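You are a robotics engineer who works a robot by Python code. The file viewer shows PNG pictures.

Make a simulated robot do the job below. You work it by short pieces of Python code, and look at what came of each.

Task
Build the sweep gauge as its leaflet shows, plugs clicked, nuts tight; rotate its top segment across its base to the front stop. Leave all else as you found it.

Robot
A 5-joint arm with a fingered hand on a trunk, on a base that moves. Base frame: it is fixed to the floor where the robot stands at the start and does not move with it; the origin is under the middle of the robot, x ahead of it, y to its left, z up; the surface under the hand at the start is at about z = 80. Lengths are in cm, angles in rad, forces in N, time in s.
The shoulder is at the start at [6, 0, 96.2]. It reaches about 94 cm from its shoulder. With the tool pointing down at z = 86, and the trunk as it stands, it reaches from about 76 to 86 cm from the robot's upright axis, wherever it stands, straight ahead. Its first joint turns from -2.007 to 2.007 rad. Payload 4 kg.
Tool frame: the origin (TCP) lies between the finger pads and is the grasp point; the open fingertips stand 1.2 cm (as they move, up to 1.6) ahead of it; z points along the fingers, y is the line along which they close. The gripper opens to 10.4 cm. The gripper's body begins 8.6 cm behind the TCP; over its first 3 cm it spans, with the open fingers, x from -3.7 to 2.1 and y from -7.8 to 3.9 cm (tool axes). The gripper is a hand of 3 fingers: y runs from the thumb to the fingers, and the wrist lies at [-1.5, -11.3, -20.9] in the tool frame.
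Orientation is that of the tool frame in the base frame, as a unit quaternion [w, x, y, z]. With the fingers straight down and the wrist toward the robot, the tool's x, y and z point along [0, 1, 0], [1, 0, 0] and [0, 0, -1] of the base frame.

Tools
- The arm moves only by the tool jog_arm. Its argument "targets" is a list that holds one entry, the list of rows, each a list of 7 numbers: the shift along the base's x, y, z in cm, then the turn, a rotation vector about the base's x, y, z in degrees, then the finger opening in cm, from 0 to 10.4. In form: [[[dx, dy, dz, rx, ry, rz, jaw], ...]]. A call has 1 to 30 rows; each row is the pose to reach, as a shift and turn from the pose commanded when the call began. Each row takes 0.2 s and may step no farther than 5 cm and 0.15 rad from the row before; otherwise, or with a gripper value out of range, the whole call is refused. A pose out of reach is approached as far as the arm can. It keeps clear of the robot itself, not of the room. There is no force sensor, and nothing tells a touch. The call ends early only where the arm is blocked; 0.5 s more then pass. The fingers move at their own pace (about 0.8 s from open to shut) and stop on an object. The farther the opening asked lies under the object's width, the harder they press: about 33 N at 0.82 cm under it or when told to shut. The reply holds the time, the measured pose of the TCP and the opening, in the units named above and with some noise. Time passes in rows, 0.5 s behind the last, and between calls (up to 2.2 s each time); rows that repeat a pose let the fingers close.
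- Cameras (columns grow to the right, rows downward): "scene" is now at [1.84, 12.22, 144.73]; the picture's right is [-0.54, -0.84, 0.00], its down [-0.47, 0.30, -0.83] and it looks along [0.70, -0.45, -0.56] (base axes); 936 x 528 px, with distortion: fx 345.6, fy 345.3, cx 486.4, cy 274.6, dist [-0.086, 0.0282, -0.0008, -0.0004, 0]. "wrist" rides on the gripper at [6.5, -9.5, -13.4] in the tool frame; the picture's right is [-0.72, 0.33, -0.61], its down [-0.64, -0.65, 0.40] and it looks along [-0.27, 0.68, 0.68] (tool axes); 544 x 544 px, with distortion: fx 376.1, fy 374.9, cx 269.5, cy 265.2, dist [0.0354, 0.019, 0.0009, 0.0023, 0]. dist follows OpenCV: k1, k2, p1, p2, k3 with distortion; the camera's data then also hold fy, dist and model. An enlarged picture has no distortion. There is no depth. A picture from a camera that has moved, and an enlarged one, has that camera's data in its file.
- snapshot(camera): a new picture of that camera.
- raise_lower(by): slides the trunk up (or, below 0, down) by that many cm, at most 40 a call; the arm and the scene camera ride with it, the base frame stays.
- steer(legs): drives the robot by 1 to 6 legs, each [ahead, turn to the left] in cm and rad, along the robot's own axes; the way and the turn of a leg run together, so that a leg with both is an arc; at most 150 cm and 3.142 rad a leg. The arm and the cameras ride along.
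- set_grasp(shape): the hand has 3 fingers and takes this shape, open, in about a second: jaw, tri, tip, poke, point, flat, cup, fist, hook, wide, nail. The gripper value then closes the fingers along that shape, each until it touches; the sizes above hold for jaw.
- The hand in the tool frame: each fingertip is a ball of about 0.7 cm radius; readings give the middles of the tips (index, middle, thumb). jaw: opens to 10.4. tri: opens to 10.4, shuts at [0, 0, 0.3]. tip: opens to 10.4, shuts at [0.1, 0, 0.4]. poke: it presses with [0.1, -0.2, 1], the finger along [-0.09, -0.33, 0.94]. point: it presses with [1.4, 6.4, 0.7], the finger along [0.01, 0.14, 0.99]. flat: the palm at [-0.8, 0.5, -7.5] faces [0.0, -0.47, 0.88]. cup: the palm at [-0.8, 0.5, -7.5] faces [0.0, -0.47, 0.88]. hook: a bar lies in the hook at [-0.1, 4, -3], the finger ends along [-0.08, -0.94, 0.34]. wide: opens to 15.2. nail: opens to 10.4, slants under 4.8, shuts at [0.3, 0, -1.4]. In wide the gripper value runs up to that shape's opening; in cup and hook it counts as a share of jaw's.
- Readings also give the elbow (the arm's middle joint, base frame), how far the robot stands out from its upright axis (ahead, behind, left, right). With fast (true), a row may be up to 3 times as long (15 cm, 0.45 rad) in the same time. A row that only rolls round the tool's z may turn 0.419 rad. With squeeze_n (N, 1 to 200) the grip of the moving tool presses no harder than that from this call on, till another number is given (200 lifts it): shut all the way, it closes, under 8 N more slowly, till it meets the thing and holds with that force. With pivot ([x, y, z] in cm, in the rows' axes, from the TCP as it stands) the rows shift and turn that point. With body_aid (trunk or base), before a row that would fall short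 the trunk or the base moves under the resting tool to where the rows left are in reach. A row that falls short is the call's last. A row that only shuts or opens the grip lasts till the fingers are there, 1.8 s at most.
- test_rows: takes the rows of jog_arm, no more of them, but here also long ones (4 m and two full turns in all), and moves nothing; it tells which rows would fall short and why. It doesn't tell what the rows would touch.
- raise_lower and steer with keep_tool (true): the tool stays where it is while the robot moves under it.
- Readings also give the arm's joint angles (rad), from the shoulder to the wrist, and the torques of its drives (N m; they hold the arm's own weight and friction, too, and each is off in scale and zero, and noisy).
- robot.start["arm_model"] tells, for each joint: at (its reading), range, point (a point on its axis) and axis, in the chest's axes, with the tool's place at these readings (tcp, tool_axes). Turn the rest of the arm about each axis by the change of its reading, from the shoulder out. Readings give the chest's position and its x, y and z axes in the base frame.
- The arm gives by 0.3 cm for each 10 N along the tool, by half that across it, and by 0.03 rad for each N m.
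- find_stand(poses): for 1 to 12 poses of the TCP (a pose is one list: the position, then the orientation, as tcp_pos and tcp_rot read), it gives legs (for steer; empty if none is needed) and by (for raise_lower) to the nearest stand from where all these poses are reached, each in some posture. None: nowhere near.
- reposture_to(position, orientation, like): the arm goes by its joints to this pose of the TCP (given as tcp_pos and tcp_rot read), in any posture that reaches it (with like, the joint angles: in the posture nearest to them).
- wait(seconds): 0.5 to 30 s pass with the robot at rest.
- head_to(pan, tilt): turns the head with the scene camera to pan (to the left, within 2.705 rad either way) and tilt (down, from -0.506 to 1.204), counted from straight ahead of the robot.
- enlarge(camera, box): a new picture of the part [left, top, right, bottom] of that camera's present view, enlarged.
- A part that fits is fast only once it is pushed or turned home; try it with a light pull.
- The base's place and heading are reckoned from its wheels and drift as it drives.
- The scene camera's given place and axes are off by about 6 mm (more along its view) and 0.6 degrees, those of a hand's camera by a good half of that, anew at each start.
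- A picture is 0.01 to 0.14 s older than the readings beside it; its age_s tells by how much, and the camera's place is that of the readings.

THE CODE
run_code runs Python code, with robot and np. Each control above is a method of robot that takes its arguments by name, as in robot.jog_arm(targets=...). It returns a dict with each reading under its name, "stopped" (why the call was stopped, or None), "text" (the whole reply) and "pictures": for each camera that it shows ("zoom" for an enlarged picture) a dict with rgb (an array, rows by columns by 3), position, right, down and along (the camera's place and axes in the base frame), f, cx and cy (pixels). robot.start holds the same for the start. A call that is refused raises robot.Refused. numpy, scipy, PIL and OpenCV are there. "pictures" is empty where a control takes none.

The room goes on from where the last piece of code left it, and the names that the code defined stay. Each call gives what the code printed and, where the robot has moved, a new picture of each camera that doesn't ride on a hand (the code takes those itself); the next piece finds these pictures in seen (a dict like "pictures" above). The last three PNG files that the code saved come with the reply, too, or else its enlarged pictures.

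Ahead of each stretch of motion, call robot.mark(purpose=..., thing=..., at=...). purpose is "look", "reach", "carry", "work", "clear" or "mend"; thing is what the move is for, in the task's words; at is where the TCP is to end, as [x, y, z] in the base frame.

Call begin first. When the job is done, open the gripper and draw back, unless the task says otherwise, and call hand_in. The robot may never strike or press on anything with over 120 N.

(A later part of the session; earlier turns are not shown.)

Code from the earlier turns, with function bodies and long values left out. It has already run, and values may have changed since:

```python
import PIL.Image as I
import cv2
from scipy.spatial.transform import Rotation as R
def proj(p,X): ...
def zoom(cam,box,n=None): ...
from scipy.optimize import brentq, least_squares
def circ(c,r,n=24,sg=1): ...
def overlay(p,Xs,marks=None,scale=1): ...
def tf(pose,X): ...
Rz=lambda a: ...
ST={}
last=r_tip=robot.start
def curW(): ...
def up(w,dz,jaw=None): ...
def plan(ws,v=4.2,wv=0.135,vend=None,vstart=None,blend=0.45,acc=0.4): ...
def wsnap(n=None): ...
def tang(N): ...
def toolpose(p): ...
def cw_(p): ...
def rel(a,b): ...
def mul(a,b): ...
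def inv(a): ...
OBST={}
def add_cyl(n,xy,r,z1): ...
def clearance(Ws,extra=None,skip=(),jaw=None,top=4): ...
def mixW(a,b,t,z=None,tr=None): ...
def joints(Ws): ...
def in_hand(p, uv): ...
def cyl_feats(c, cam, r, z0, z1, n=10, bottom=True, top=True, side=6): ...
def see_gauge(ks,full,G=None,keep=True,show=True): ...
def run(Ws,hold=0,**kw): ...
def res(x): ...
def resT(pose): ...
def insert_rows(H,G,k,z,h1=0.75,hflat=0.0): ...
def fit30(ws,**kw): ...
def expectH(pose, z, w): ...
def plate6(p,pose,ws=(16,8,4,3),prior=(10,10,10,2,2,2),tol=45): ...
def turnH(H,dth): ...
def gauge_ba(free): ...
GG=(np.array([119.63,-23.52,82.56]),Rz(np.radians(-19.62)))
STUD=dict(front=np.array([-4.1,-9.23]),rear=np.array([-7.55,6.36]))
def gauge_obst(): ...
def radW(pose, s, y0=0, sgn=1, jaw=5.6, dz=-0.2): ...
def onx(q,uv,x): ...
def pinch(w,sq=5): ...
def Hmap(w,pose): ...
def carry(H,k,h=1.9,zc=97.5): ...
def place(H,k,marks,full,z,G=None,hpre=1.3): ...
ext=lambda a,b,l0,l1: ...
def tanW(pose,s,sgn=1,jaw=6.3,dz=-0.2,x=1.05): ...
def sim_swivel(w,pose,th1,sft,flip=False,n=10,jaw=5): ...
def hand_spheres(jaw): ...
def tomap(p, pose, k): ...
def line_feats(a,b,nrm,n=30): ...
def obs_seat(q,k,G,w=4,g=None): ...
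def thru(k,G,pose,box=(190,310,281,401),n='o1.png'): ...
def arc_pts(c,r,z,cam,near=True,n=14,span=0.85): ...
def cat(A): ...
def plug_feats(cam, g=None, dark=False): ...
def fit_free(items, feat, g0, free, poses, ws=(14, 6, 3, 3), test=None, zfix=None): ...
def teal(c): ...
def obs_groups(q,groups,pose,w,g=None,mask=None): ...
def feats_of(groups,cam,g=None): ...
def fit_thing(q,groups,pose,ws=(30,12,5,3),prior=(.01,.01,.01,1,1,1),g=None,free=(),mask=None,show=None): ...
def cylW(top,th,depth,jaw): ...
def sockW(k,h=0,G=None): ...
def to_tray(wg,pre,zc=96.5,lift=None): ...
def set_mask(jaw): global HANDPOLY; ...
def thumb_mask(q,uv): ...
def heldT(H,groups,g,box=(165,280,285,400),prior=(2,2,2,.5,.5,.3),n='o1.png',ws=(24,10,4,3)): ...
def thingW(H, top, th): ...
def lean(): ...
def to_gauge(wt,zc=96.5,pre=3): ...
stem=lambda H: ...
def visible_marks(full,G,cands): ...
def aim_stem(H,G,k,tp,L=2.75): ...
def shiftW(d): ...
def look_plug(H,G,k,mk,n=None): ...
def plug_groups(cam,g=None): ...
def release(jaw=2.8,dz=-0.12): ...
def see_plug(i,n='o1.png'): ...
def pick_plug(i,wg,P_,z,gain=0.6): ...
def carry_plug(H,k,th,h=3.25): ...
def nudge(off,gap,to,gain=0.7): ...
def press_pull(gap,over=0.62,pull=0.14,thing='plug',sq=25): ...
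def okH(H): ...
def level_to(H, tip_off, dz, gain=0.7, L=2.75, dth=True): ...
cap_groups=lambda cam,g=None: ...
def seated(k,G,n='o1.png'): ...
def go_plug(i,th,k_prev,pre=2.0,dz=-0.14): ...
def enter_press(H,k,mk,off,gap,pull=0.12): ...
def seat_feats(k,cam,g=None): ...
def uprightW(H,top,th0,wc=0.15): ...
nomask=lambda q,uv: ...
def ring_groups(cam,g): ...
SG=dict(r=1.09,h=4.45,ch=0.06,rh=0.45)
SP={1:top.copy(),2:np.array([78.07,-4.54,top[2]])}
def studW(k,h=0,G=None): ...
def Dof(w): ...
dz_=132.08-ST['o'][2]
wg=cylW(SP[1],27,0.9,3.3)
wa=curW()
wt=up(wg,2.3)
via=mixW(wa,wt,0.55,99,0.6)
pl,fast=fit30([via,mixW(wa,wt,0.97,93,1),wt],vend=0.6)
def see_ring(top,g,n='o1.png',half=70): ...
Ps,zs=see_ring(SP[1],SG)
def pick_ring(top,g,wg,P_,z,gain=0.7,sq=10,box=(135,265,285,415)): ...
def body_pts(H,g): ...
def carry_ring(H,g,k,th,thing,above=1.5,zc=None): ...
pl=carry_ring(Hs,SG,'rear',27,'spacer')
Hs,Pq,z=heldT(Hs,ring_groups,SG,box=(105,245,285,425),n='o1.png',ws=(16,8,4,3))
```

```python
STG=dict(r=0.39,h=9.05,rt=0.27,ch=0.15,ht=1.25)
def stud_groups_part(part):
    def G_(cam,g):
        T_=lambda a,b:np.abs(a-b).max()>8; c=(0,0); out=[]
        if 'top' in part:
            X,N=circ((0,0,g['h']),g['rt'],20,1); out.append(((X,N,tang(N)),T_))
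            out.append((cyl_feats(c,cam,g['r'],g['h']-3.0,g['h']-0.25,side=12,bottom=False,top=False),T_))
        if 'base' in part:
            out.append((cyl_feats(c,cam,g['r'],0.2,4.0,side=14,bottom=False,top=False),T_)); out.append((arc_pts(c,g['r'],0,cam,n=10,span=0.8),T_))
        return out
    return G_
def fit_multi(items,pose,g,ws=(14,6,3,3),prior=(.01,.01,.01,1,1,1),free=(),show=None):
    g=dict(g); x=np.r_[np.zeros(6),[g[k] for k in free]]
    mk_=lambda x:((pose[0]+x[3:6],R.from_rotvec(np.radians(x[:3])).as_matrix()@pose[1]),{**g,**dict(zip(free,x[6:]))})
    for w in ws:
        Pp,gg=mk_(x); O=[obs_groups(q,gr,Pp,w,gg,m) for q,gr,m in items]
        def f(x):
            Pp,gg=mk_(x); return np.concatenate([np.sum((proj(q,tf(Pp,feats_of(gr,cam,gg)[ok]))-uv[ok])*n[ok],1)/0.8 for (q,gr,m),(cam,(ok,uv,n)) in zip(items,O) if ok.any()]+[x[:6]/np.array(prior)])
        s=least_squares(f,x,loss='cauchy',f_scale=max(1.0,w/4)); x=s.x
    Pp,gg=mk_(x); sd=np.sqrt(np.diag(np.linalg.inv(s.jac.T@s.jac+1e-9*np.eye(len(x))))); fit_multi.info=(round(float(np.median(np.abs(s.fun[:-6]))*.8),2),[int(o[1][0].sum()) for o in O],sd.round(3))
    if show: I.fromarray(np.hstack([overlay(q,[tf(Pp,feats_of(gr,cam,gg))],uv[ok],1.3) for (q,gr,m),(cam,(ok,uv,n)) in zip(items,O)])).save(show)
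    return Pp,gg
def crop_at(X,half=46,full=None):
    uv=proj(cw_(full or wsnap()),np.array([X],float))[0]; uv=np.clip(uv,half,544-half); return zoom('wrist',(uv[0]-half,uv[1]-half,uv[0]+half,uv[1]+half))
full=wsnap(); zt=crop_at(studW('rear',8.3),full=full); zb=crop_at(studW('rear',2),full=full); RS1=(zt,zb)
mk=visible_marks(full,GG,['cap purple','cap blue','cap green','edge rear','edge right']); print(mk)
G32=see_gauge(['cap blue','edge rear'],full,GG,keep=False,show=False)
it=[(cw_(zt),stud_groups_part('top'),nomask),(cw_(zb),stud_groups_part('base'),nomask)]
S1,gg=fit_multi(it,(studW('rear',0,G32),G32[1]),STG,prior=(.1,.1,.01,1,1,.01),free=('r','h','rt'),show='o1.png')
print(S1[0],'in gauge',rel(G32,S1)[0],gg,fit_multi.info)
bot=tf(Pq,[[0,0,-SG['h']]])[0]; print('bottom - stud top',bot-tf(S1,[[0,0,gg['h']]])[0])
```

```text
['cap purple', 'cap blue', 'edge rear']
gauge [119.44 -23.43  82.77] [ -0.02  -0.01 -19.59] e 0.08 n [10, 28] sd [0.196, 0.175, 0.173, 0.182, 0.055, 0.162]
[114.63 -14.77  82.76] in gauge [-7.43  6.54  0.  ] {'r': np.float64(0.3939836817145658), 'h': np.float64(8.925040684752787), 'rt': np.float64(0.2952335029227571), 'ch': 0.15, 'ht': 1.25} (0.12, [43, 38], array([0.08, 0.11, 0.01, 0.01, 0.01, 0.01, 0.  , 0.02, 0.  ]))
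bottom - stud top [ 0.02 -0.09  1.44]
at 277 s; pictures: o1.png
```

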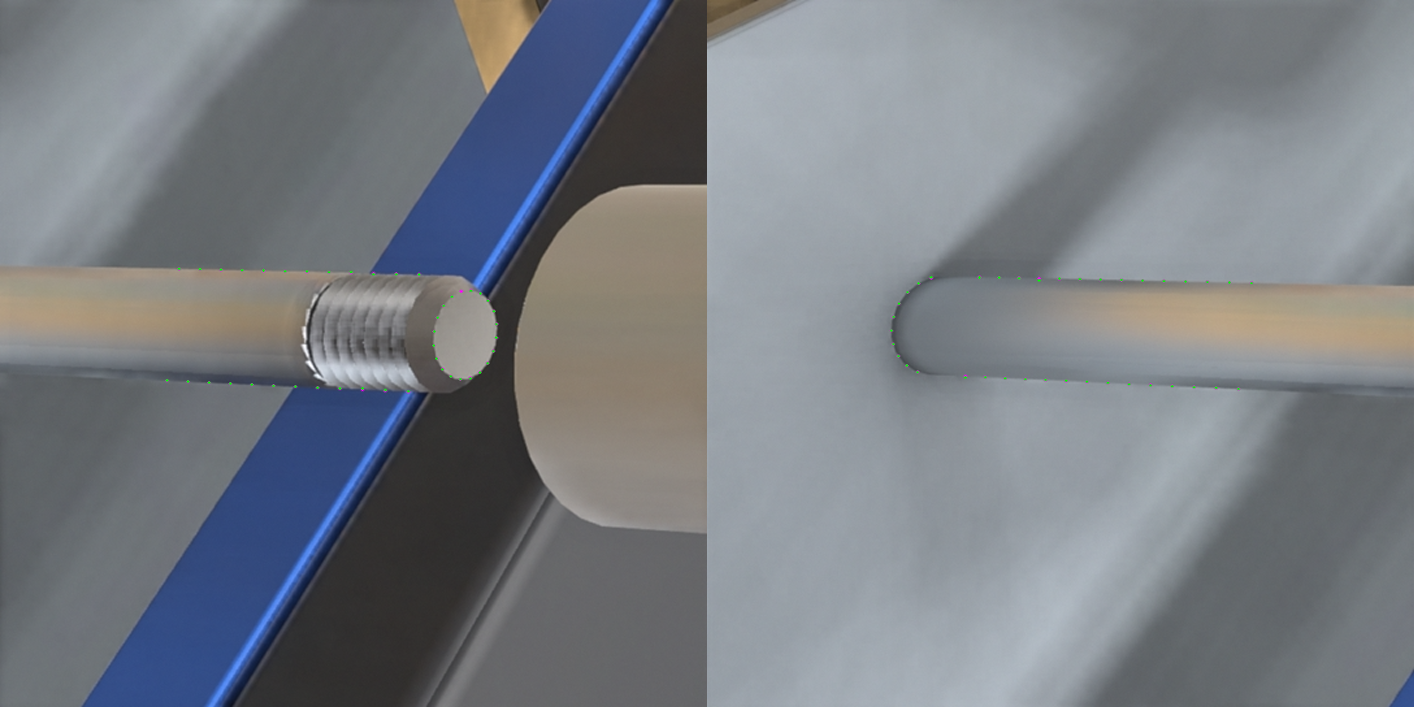

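```python
S1,gg=fit_multi(it,(studW('rear',0),GG[1]),STG,prior=(.1,.1,.01,1,1,.005),free=('r','h','rt'))
print(S1[0],'in gauge',rel(GG,S1)[0],gg,fit_multi.info, 'tool err',toolpose(zt)[0]-ST['p'])
print('bottom - stud top',bot-tf(S1,[[0,0,gg['h']]])[0],'cam',zt['position'])
STG=dict(r=0.398,h=9.03,rt=0.298,ch=0.15)
def look_ring(H,g,k,S=None,parts=('top','base'),n='o1.png',box=(105,245,285,425),fix=False):
    S=S or (studW(k,0),GG[1]); full=wsnap()
    if fix: z=zoom('wrist',box); Pq=mul(toolpose(z),H)
    else: H,Pq,z=heldT(H,ring_groups,g,box=box,n='o2.png',ws=(12,6,3,3))
    def hid(q,uv):
        m=in_hand(q,uv); a=np.linspace(0,2*np.pi,24); ring=np.c_[np.cos(a),np.sin(a),0*a]*(g['r']+0.08)
        poly=cv2.convexHull(proj(q,tf(Pq,np.vstack([ring,ring-[0,0,g['h']+0.05]]))).astype('f4'))
        return m|np.array([cv2.pointPolygonTest(poly,(float(a),float(b)),False)>=0 for a,b in uv])
    it=[(cw_(crop_at(tf(S,[[0,0,8.3 if p=='top' else 2]])[0],full=full)),stud_groups_part(p),hid) for p in parts]
    S,_=fit_multi(it,S,STG,prior=(.1,.1,.01,1,1,.1),show=n); bot=tf(Pq,[[0,0,-g['h']]])[0]; off=bot-tf(S,[[0,0,STG['h']]])[0]
    print('stud',S[0],fit_multi.info[:2],'sd',fit_multi.info[2][3:6],'bottom - stud top',off); return H,S,off
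Hs,S1,off=look_ring(Hs,SG,'rear')
```

```text
[114.73 -14.69  82.56] in gauge [-7.58  6.68  0.  ] {'r': np.float64(0.35586531112698677), 'h': np.float64(8.944390527149448), 'rt': np.float64(0.22474188110343007), 'ch': 0.15, 'ht': 1.25} (1.2, [20, 36], array([0.09, 0.1 , 0.01, 0.01, 0.01, 0.01, 0.  , 0.02, 0.01])) tool err [-0.05  0.07  0.04]
bottom - stud top [-0.09  0.09  1.63] cam [102.39 -24.11 105.78]
thing [114.64 -14.83  97.55] axis [-0.26  0.05] in tool [-0.22 -0.12 -0.35] e 0.09 n 65 sd [0.18 0.2 ] [0.03 0.02 0.02]
stud [114.77 -14.67  82.49] (1.54, [17, 28]) sd [0.03 0.02 0.05] bottom - stud top [-0.11  0.16  1.58]
at 277 s; pictures: o2.png, o1.png
```

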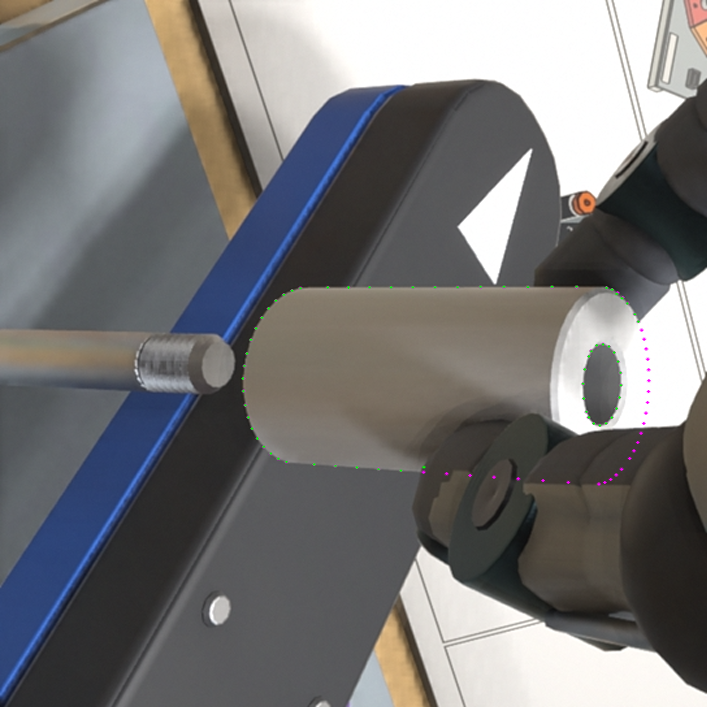

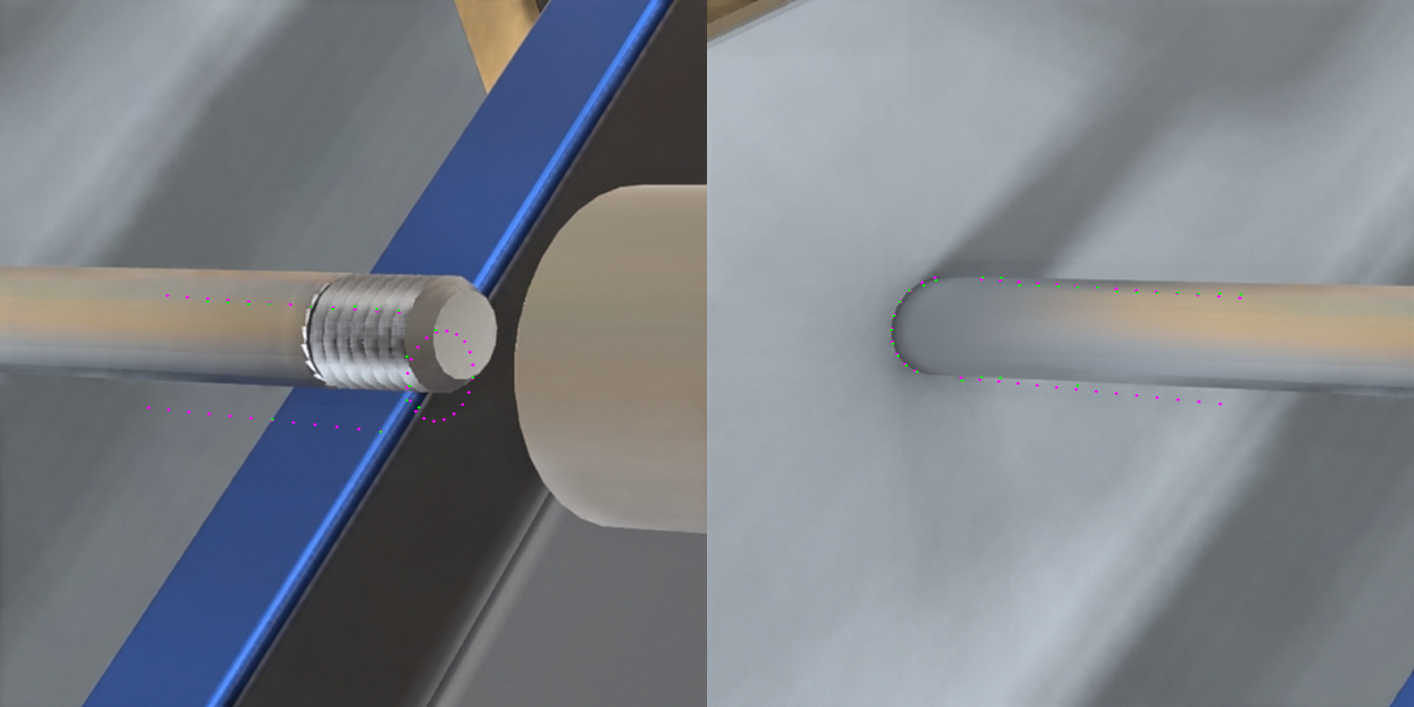

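```python
STUD['rear']=np.array([-7.58,6.68])
S1,gg=fit_multi(it,(np.array([114.74,-14.69,82.56]),GG[1]),STG,prior=(.1,.1,.01,1,1,.005),free=('r','h','rt'),ws=(8,4,3))
print(S1[0],gg,fit_multi.info)
Hs,S1,off=look_ring(Hs,SG,'rear',S=S1)
```

```text
[114.73 -14.7   82.56] {'r': np.float64(0.39750935881359334), 'h': np.float64(9.00323872991271), 'rt': np.float64(0.2978075357131974), 'ch': 0.15} (0.12, [43, 38], array([0.09, 0.12, 0.01, 0.  , 0.  , 0.01, 0.  , 0.02, 0.  ]))
thing [114.64 -14.83  97.55] axis [-0.25  0.06] in tool [-0.22 -0.11 -0.34] e 0.09 n 66 sd [0.18 0.2 ] [0.03 0.02 0.02]
stud [114.76 -14.68  82.51] (0.13, [41, 38]) sd [0.02 0.01 0.03] bottom - stud top [-0.08 -0.17  1.56]
at 277 s; pictures: o2.png, o1.png
```

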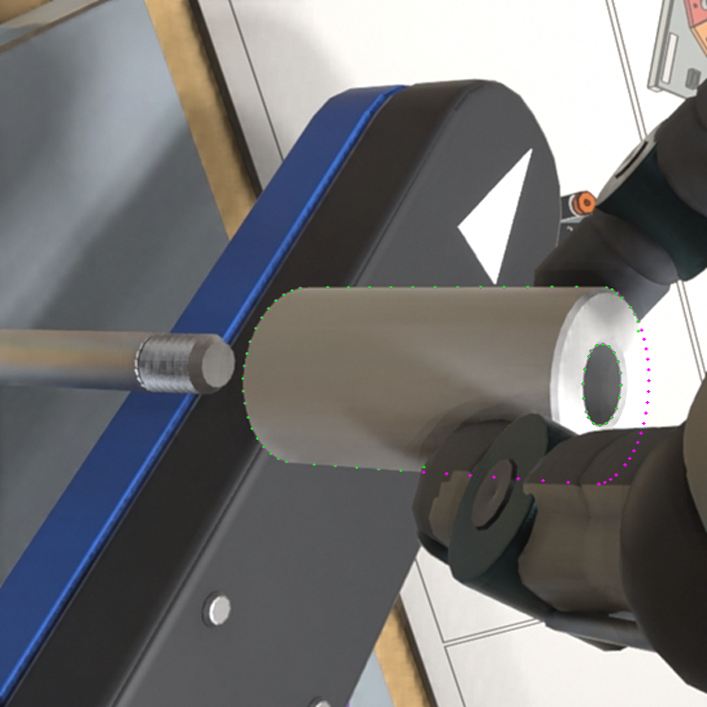

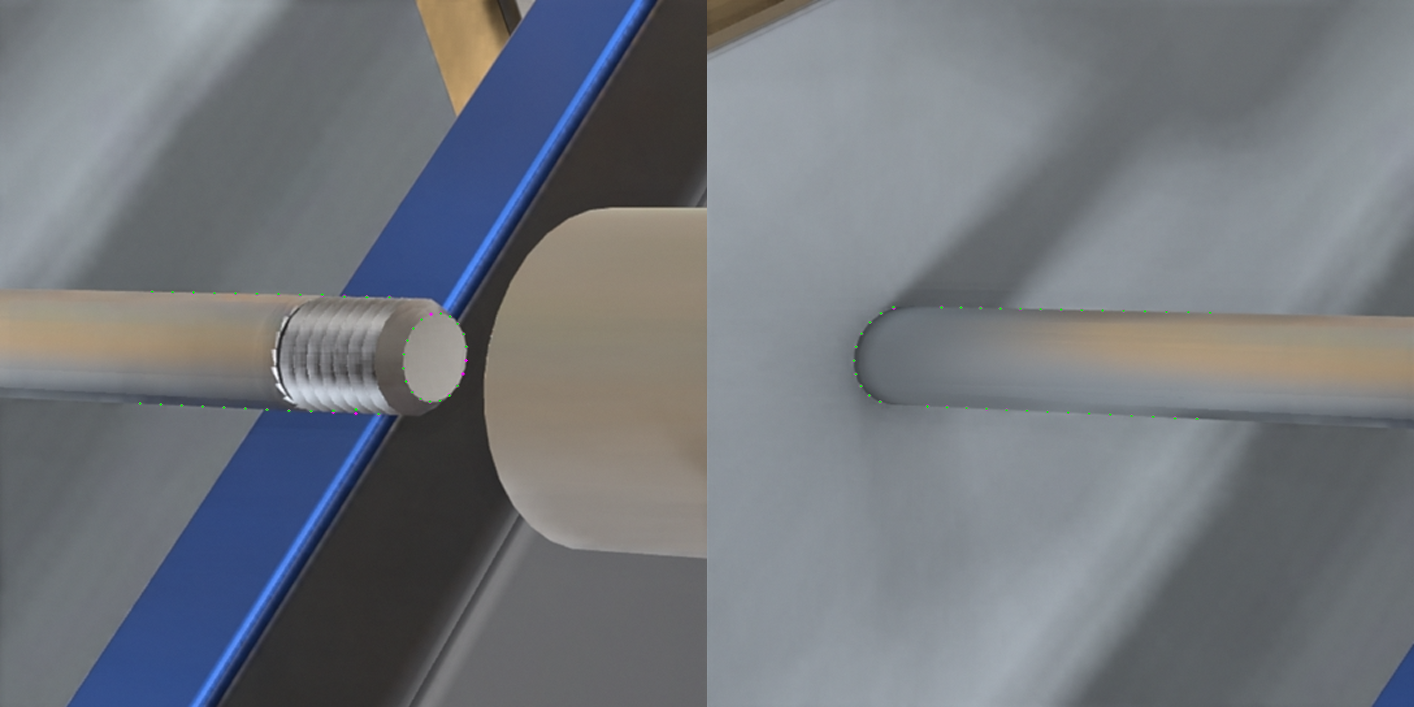

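```python
STG=dict(r=0.3975,h=9.0,rt=0.298,ch=0.15)
off=np.array([-0.07,-0.15,1.54])
nudge(off,off[2],0.7,0.8)
Hs,S1,off=look_ring(Hs,SG,'rear',S=S1)
```

```text
t 278.0 tcp [114.85 -14.67  96.25] err [ 0.13 -0.01 -0.01] rot err deg [-0.21 -0.06 -0.01] grip 1.63 tips [[0.04, 1.36, 0.41], [-0.81, -0.22, -5.85], [0.11, -1.59, 0.31]] tq [-0.21, -24.13, 0.12, -1.15, -0.07, -0.69, -0.01] stopped None
thing [114.71 -14.84  96.73] axis [-0.16 -0.03] in tool [-0.22 -0.12 -0.35] e 0.11 n 65 sd [0.18 0.2 ] [0.03 0.02 0.02]
stud [115.62 -14.1   80.69] (0.43, [42, 36]) sd [0.03 0.03 0.07] bottom - stud top [-0.94 -0.76  2.59]
at 278 s; pictures: scene, o2.png, o1.png
```

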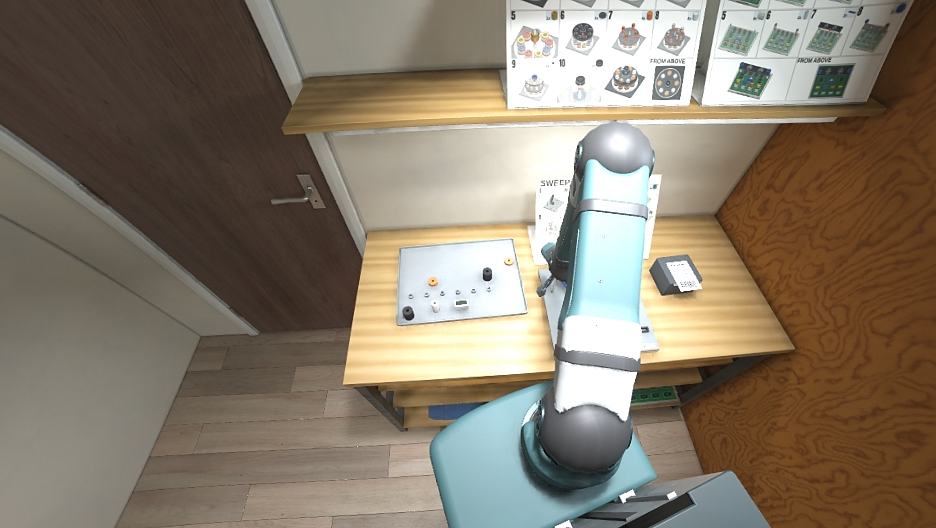

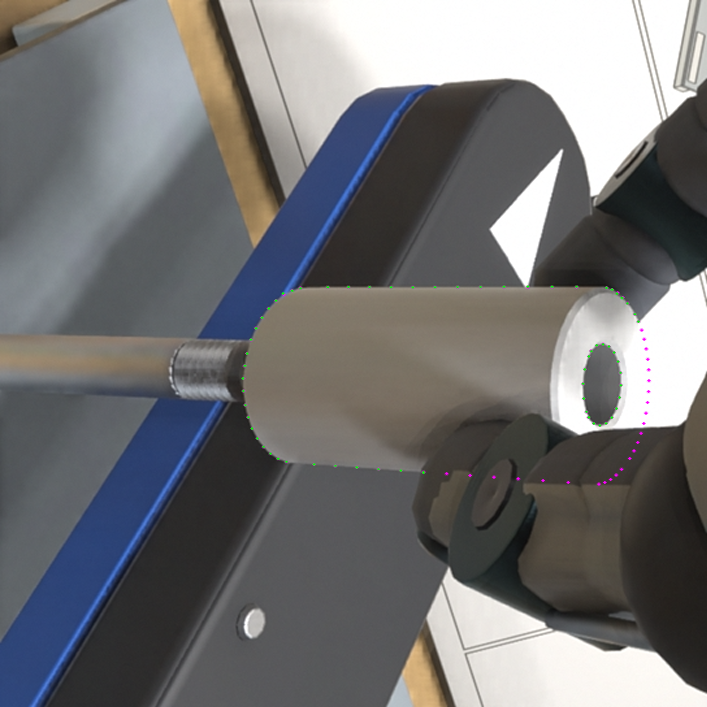

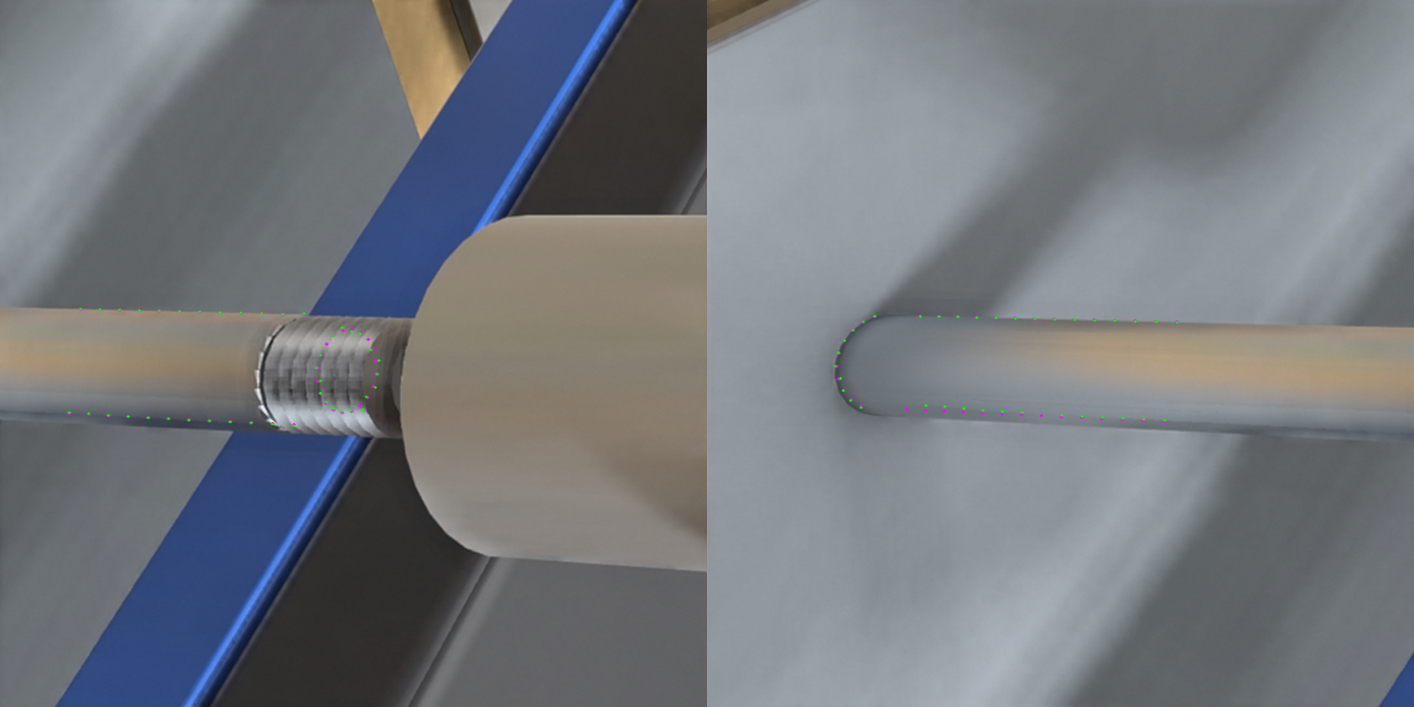

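```python
def rob(r,s): return np.sign(r)*s*np.sqrt(np.log1p((r/s)**2))
def coarse(items,pose,g,rng=0.35,axes=(0,1)):
    D=[]
    for q,gr,m in items:
        cam=tf(inv(pose),[q['position']])[0]; A=gr(cam,g); X=tf(pose,np.vstack([a[0][0] for a in A])); Tn=np.vstack([a[0][2] for a in A])@pose[1].T
        uv=proj(q,X); k=~m(q,uv); X,Tn,uv=X[k],Tn[k],uv[k]
        if len(X)<3: continue
        t=proj(q,X+0.01*Tn)-uv; t/=np.linalg.norm(t,axis=1)[:,None]; J=np.stack([(proj(q,X+0.01*e)-uv)/0.01 for e in np.eye(3)],-1)
        b=cv2.GaussianBlur(np.asarray(q['rgb']).astype('f4'),(0,0),2.0); D.append((uv,t,J,np.gradient(b,axis=1),np.gradient(b,axis=0)))
    def f(d):
        s=0
        for uv,t,J,gx,gy in D:
            u=np.clip(np.round(uv+J@d).astype(int),0,543); s+=np.sqrt(np.linalg.norm(gx[u[:,1],u[:,0]]*t[:,1:2]-gy[u[:,1],u[:,0]]*t[:,0:1],axis=1)).sum()
        return -s
    ax=np.arange(-rng,rng+.01,0.025); c=min((np.array([a,b,0]) for a in ax for b in ax),key=f); return pose[0]+c,pose[1]
def fit_multi(items,pose,g,ws=(8,4,3,3),prior=(.01,.01,.01,1,1,1),free=(),show=None):
    g=dict(g); x=np.r_[np.zeros(6),[g[k] for k in free]]
    mk_=lambda x:((pose[0]+x[3:6],R.from_rotvec(np.radians(x[:3])).as_matrix()@pose[1]),{**g,**dict(zip(free,x[6:]))})
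    for w in ws:
        Pp,gg=mk_(x); O=[obs_groups(q,gr,Pp,w,gg,m) for q,gr,m in items]
        def f(x):
            Pp,gg=mk_(x); return np.concatenate([rob(np.sum((proj(q,tf(Pp,feats_of(gr,cam,gg)[ok]))-uv[ok])*n[ok],1)/0.8,max(1.,w/4)) for (q,gr,m),(cam,(ok,uv,n)) in zip(items,O) if ok.any()]+[x[:6]/np.array(prior)])
        s=least_squares(f,x); x=s.x
    Pp,gg=mk_(x); sd=np.sqrt(np.diag(np.linalg.inv(s.jac.T@s.jac+1e-9*np.eye(len(x))))); fit_multi.info=(round(float(np.median(np.abs(s.fun[:-6]))*.8),2),[int(o[1][0].sum()) for o in O],sd.round(3))
    if show: I.fromarray(np.hstack([overlay(q,[tf(Pp,feats_of(gr,cam,gg))],uv[ok],1.3) for (q,gr,m),(cam,(ok,uv,n)) in zip(items,O)])).save(show)
    return Pp,gg
def stud_groups_part(part):
    def G_(cam,g):
        T_=lambda a,b:np.abs(a-b).max()>8; c=(0,0); out=[]
        if part=='top':
            X,N=circ((0,0,g['h']),g['rt'],20,1); out.append(((X,N,tang(N)),T_))
        if part in('top','neck'): out.append((cyl_feats(c,cam,g['r'],g['h']-3.0,g['h']-0.25,side=12,bottom=False,top=False),T_))
        if part=='neck': out.append((arc_pts(c,g['r'],g['zn'],cam,n=12,span=0.7),lambda a,b:True))
        if part=='base':
            out.append((cyl_feats(c,cam,g['r'],0.2,4.0,side=14,bottom=False,top=False),T_)); out.append((arc_pts(c,g['r'],0,cam,n=10,span=0.8),T_))
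        return out
    return G_
STG['zn']=7.85
Sx,gg=fit_multi([(cw_(RS1[0]),stud_groups_part('top'),nomask),(cw_(RS1[0]),stud_groups_part('neck'),nomask),(cw_(RS1[1]),stud_groups_part('base'),nomask)],(np.array([114.73,-14.7,82.56]),GG[1]),STG,prior=(.1,.1,.01,1,1,.005),free=('zn',),ws=(12,4,3),show='o3.png'); print(gg,fit_multi.info); STG['zn']=float(gg['zn'])
def look_ring(H,g,k,S=None,parts=('top','base'),n='o1.png',box=(105,245,285,425),fix=False,groups=None):
    S=(studW(k,0),GG[1]); full=wsnap()
    if fix: z=zoom('wrist',box); Pq=mul(toolpose(z),H)
    else: H,Pq,z=heldT(H,groups or ring_groups,g,box=box,n='o2.png',ws=(12,6,3,3))
    def hid(q,uv):
        m=in_hand(q,uv); a=np.linspace(0,2*np.pi,24); ring=np.c_[np.cos(a),np.sin(a),0*a]*(g['r']+0.08)
        poly=cv2.convexHull(proj(q,tf(Pq,np.vstack([ring,ring-[0,0,g['h']+0.05]]))).astype('f4'))
        return m|np.array([cv2.pointPolygonTest(poly,(float(a),float(b)),False)>=0 for a,b in uv])
    it=[(cw_(crop_at(tf(S,[[0,0,2 if p=='base' else 8.0]])[0],full=full)),stud_groups_part(p),hid) for p in parts]
    S=coarse(it,S,STG); S,_=fit_multi(it,S,STG,prior=(.1,.1,.01,1,1,.07),show=n); bot=tf(Pq,[[0,0,-g['h']]])[0]; off=bot-tf(S,[[0,0,STG['h']]])[0]
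    print('stud',S[0],fit_multi.info[:2],'sd',fit_multi.info[2][3:6],'bottom - stud top',off); return H,S,off
Hs,S1,off=look_ring(Hs,SG,'rear',parts=('neck','base'))
```

```text
{'r': 0.3975, 'h': 9.0, 'rt': 0.298, 'ch': 0.15, 'zn': np.float64(7.93256987018397)} (0.14, [43, 36, 38], array([0.02, 0.03, 0.01, 0.  , 0.  , 0.01, 0.01]))
thing [114.71 -14.84  96.73] axis [-0.16 -0.03] in tool [-0.22 -0.12 -0.35] e 0.10 n 65 sd [0.18 0.2 ] [0.03 0.02 0.02]
stud [114.67 -14.85  82.57] (0.11, [36, 37]) sd [0.02 0.01 0.03] bottom - stud top [0.04 0.02 0.71]
at 278 s; pictures: o2.png, o1.png
```

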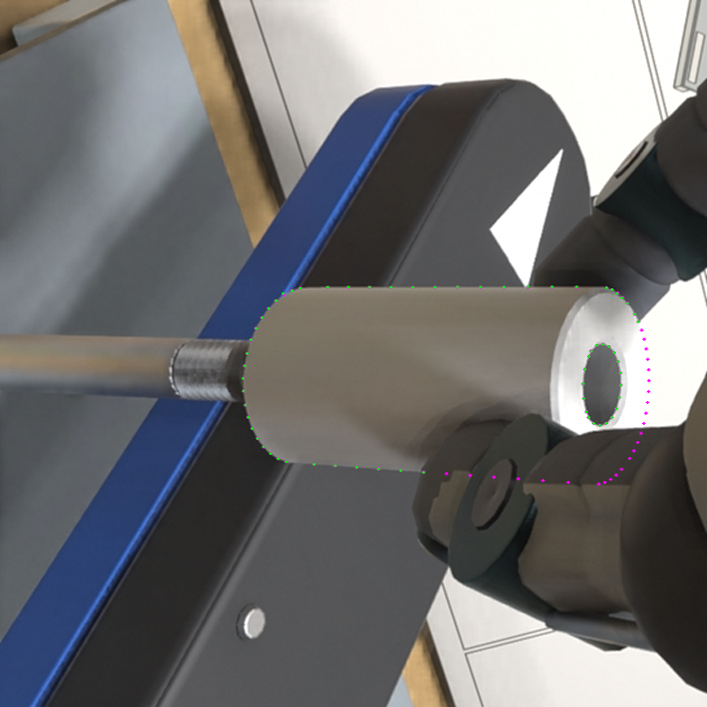

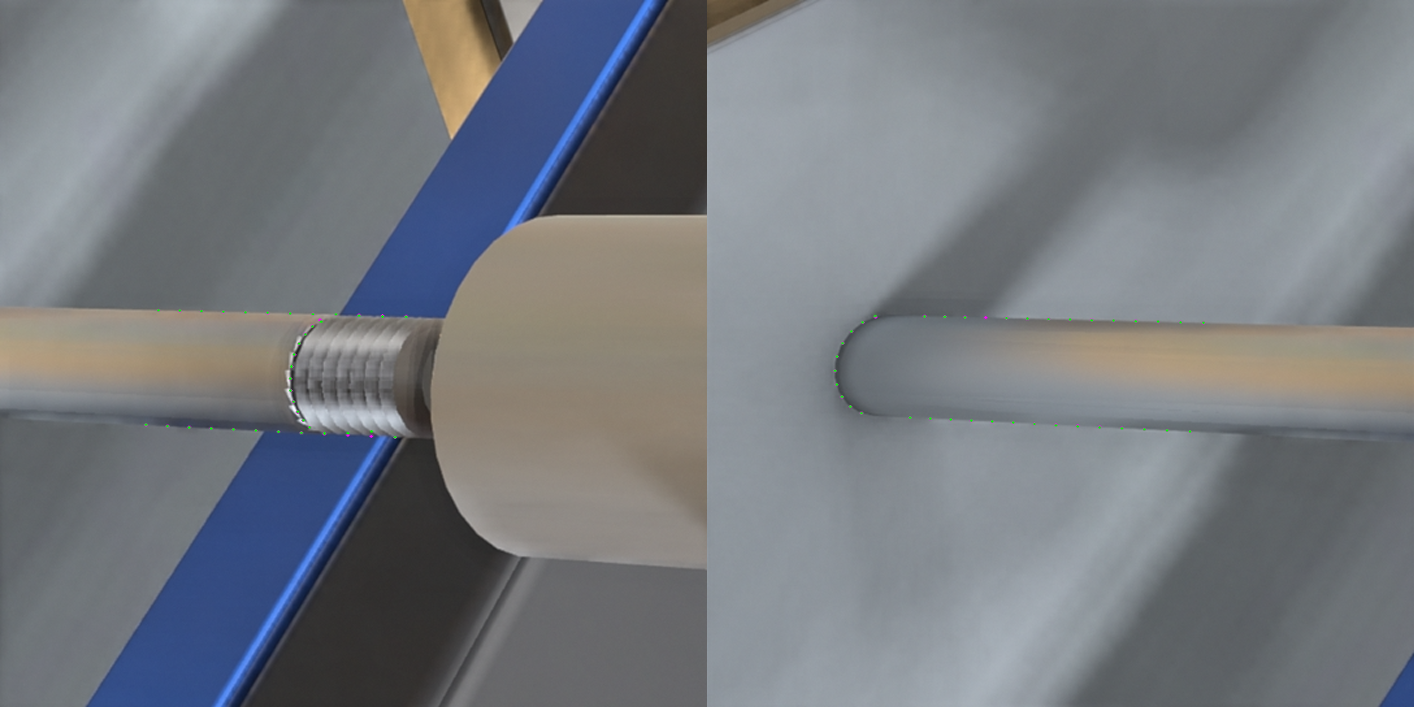

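```python
STUD['rear']=np.array([-7.59,6.58])
w=curW(); w[:2]-=0.6*off[:2]; gap0=off[2]; zc0=w[2]
run([up(w,-0.35),up(w,-0.75),up(w,-1.2),up(w,-1.75)])
Hs2,S1,off=look_ring(Hs,SG,'rear',parts=('base',))
```

```text
t 279.3 tcp [114.73 -14.57  94.47] err [ 0.03  0.1  -0.04] rot err deg [-0.21 -0.06 -0.03] grip 1.65 tips [[0.04, 1.36, 0.41], [-0.81, -0.22, -5.85], [0.11, -1.59, 0.31]] tq [-0.17, -25.45, 0.02, -1.19, -0.06, -0.74, 0.0] stopped None
thing [114.84 -14.87  94.8 ] axis [0.53 0.05] in tool [-0.22 -0.13 -0.36] e 0.11 n 75 sd [0.15 0.18] [0.02 0.02 0.02]
stud [114.78 -14.87  82.49] (0.16, [38]) sd [0.03 0.02 0.05] bottom - stud top [ 0.02 -0.02 -1.15]
at 279 s; pictures: scene, o2.png, o1.png
```

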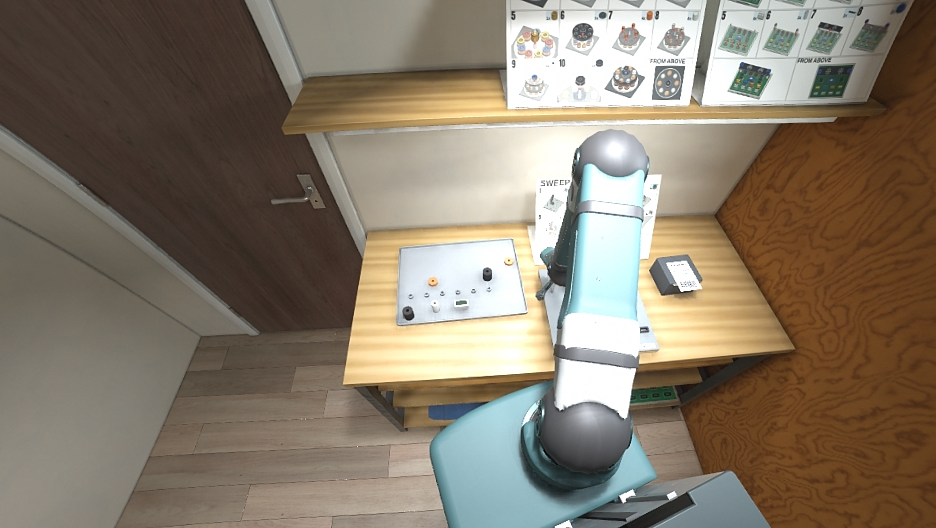

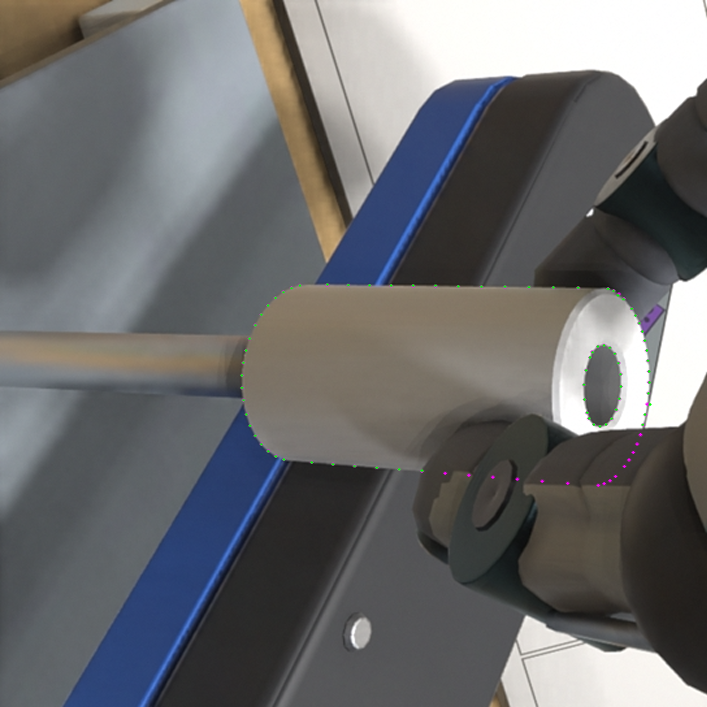

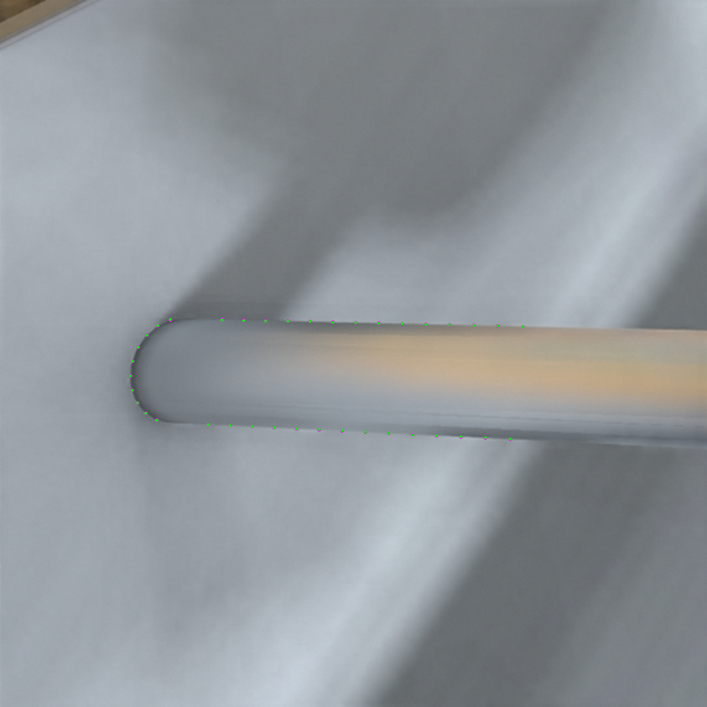

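```python
w=curW(); drop=9.0+off[2]+0.05
wd=up(w,-(drop-0.12)); robot.mark(purpose='carry',thing='spacer',at=[float(x) for x in wd[:3]])
pl=plan([wd],v=1.4,vend=0.3); print(len(pl)); run(pl)
z=zoom('wrist',(105,245,285,425),'o1.png'); full=wsnap('w.png')
```

```text
9
t 281.4 tcp [114.85 -14.49  86.82] err [0.15 0.18 0.09] rot err deg [-0.13 -0.42  0.11] grip 1.72 tips [[0.04, 1.33, 0.43], [-0.88, -0.23, -5.95], [0.0, -1.72, 0.24]] tq [6.75, -26.05, -0.07, -1.28, -0.02, -0.75, -0.16] stopped None
at 281 s; pictures: scene, o1.png, w.png
```

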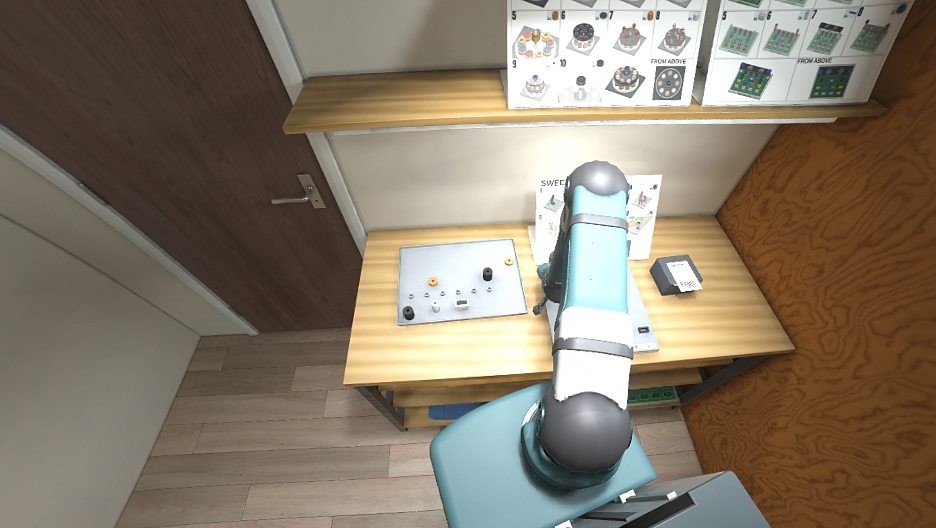

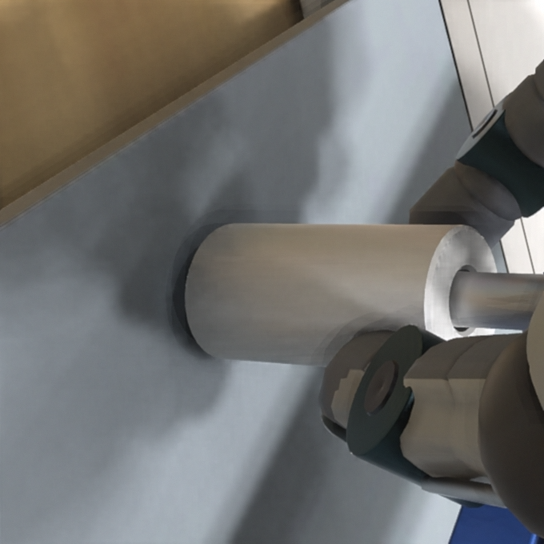

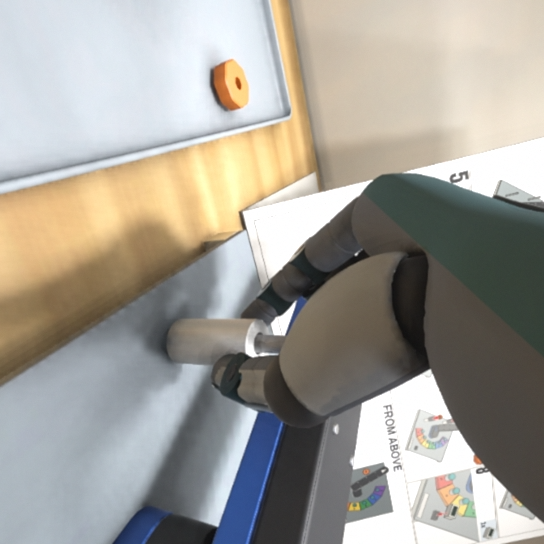

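```python
a=zoom('scene',(515,245,615,335),'o1.png'); b=zoom('wrist',(200,280,400,480),'o2.png')
Hs3,Pq,z=heldT(Hs,ring_groups,SG,box=(105,245,285,425),n='o3.png',ws=(12,6,3,3)); print('bottom',tf(Pq,[[0,0,-SG['h']]])[0],studW('rear'))
print(last['text'])
```

```text
thing [114.77 -14.67  87.23] axis [0.   0.18] in tool [-0.24 -0.19 -0.37] e 0.21 n 62 sd [0.18 0.2 ] [0.03 0.02 0.02]
bottom [114.77 -14.68  82.78] [114.69 -14.77  82.56]
t: 281.4
tcp_pos: [114.85, -14.49, 86.82]
tcp_rot: [0.243, 0.011, 0.97, 0.003]
grip_width: 1.72
shape: tip
fingertips: [[0.04, 1.33, 0.43], [-0.88, -0.23, -5.95], [0.0, -1.72, 0.24]]
joint angles: [0.508, 1.19, 0.0, 1.916, 0.0, -0.763, -0.717]
joint torques: [6.75, -26.05, -0.07, -1.28, -0.02, -0.75, -0.16]
elbow: [103.43, -30.29, 141.19]
joints allow a turn about the tool's z of: [0.0, 0.0]
trunk travel left (down, up): [-83.5, 15.5]
robot x, y, heading: [85.24, -64.16, 1.509]
stands out: [55.1, 28.6, 32.6, 32.6]
chest position: [85.12, -63.77, 132.12]
chest axes: [[0.0621, 0.9981, -0.0002], [-0.9981, 0.0621, -0.0012], [-0.0012, 0.0002, 1.0]]
head pan, tilt: [-0.351, 0.949]
at 281 s; pictures: o1.png, o2.png, o3.png
```

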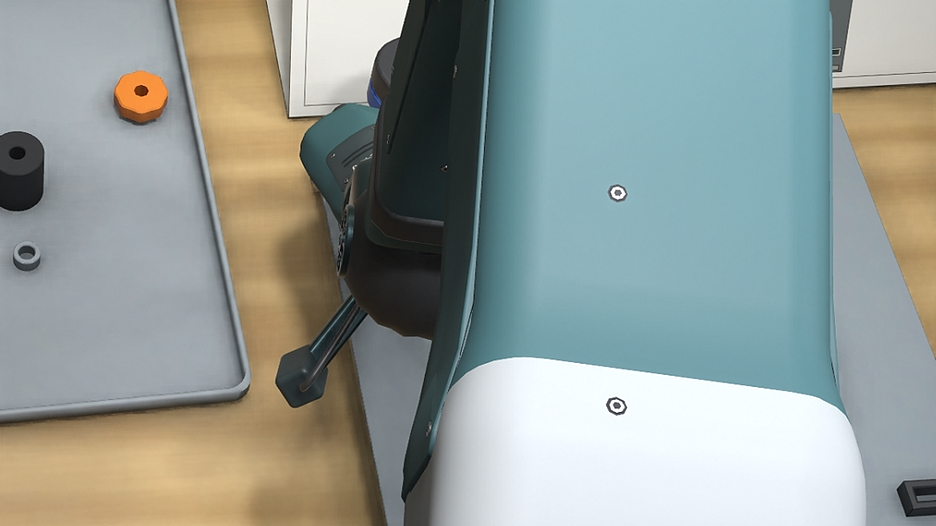

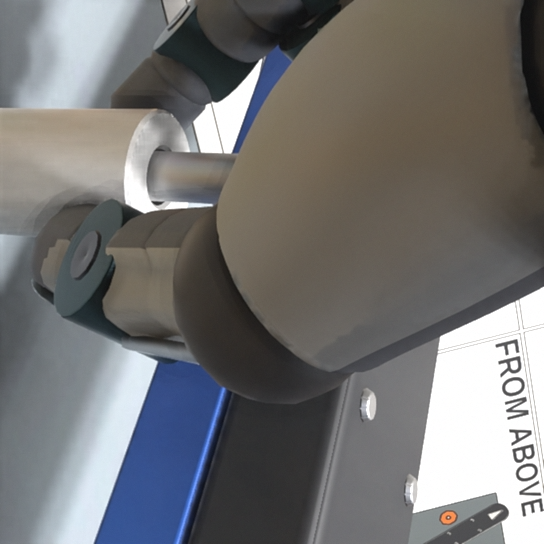

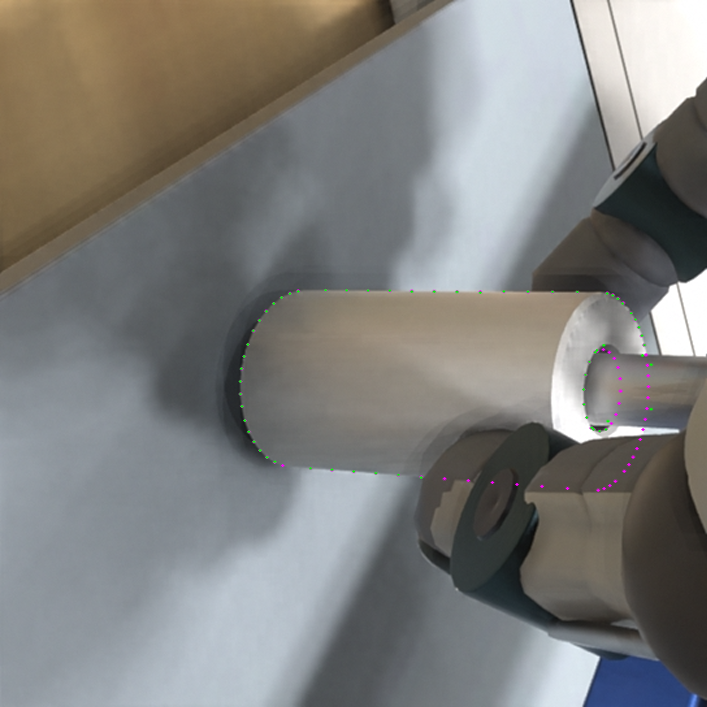

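```python
w=curW(); M=ST['M']; left=M[:,0].copy(); left[2]=0; left/=np.linalg.norm(left)
def sh_(w,l,dz,jaw=None):
    a=w.copy(); a[:3]+=l*left+[0,0,dz]
    if jaw is not None: a[5]=jaw
    return a
wg=cylW(SP[2],38,0.9,3.3); wt=up(wg,2.3)
rel_=[sh_(w,0.22,0,2.9),sh_(w,0.3,0,3.1),sh_(w,0.7,0.1,3.2),sh_(w,1.5,0.7,3.3)]
robot.mark(purpose='clear',thing='spacer',at=[float(x) for x in sh_(w,4,4)[:3]])
keep=dict(ST); e=rel_[-1]; ST['p']=e[:3].copy(); ST['jaw']=3.3
pl,fast=fit30([sh_(w,5,5,3.3),mixW(sh_(w,5,5,3.3),wt,0.85,93,1),wt],vend=0.6,vstart=1.2); ST.update(keep)
clearance(list(rel_)+list(pl),skip=('spacer2','studR')); joints(pl); print(len(pl),fast)
run(rel_+list(pl[:3])) if False else None
robot.mark(purpose='reach',thing='spacer',at=[float(x) for x in wg[:3]])
r=run(list(rel_)+list(pl))
set_mask(3.3); Ps,zs=see_ring(SP[2],SG)
```

```text
clear: [('top', (1.9, 0, 5)), ('display', (4.1, 17, 0)), ('roller2', (4.1, 17, 7)), ('lower', (4.6, 1, 1))]
q min [-0.25  1.03  1.88 -0.89 -0.91] max [ 0.46  1.24  2.14 -0.78 -0.69] D 39.8..46.9
14 False
t 285.3 tcp [77.94 -4.48 86.65] err [ 0.09  0.12 -0.07] rot err deg [-0.02 -0.   -0.39] grip 3.35 tips [[0.04, 2.34, 0.36], [-0.85, -0.39, -4.71], [0.0, -2.41, 0.34]] tq [-0.58, -26.78, -0.04, -0.67, -0.03, -0.75, 0.07] stopped None
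ring [77.9  -4.77 84.78] vs [-0.17 -0.23 -0.05] tool err [-0.17  0.25 -0.07] rel [ 0.   -0.49  0.02] (np.float64(0.2073388276941991), 90)
at 285 s; pictures: scene, w.png, o1.png
```

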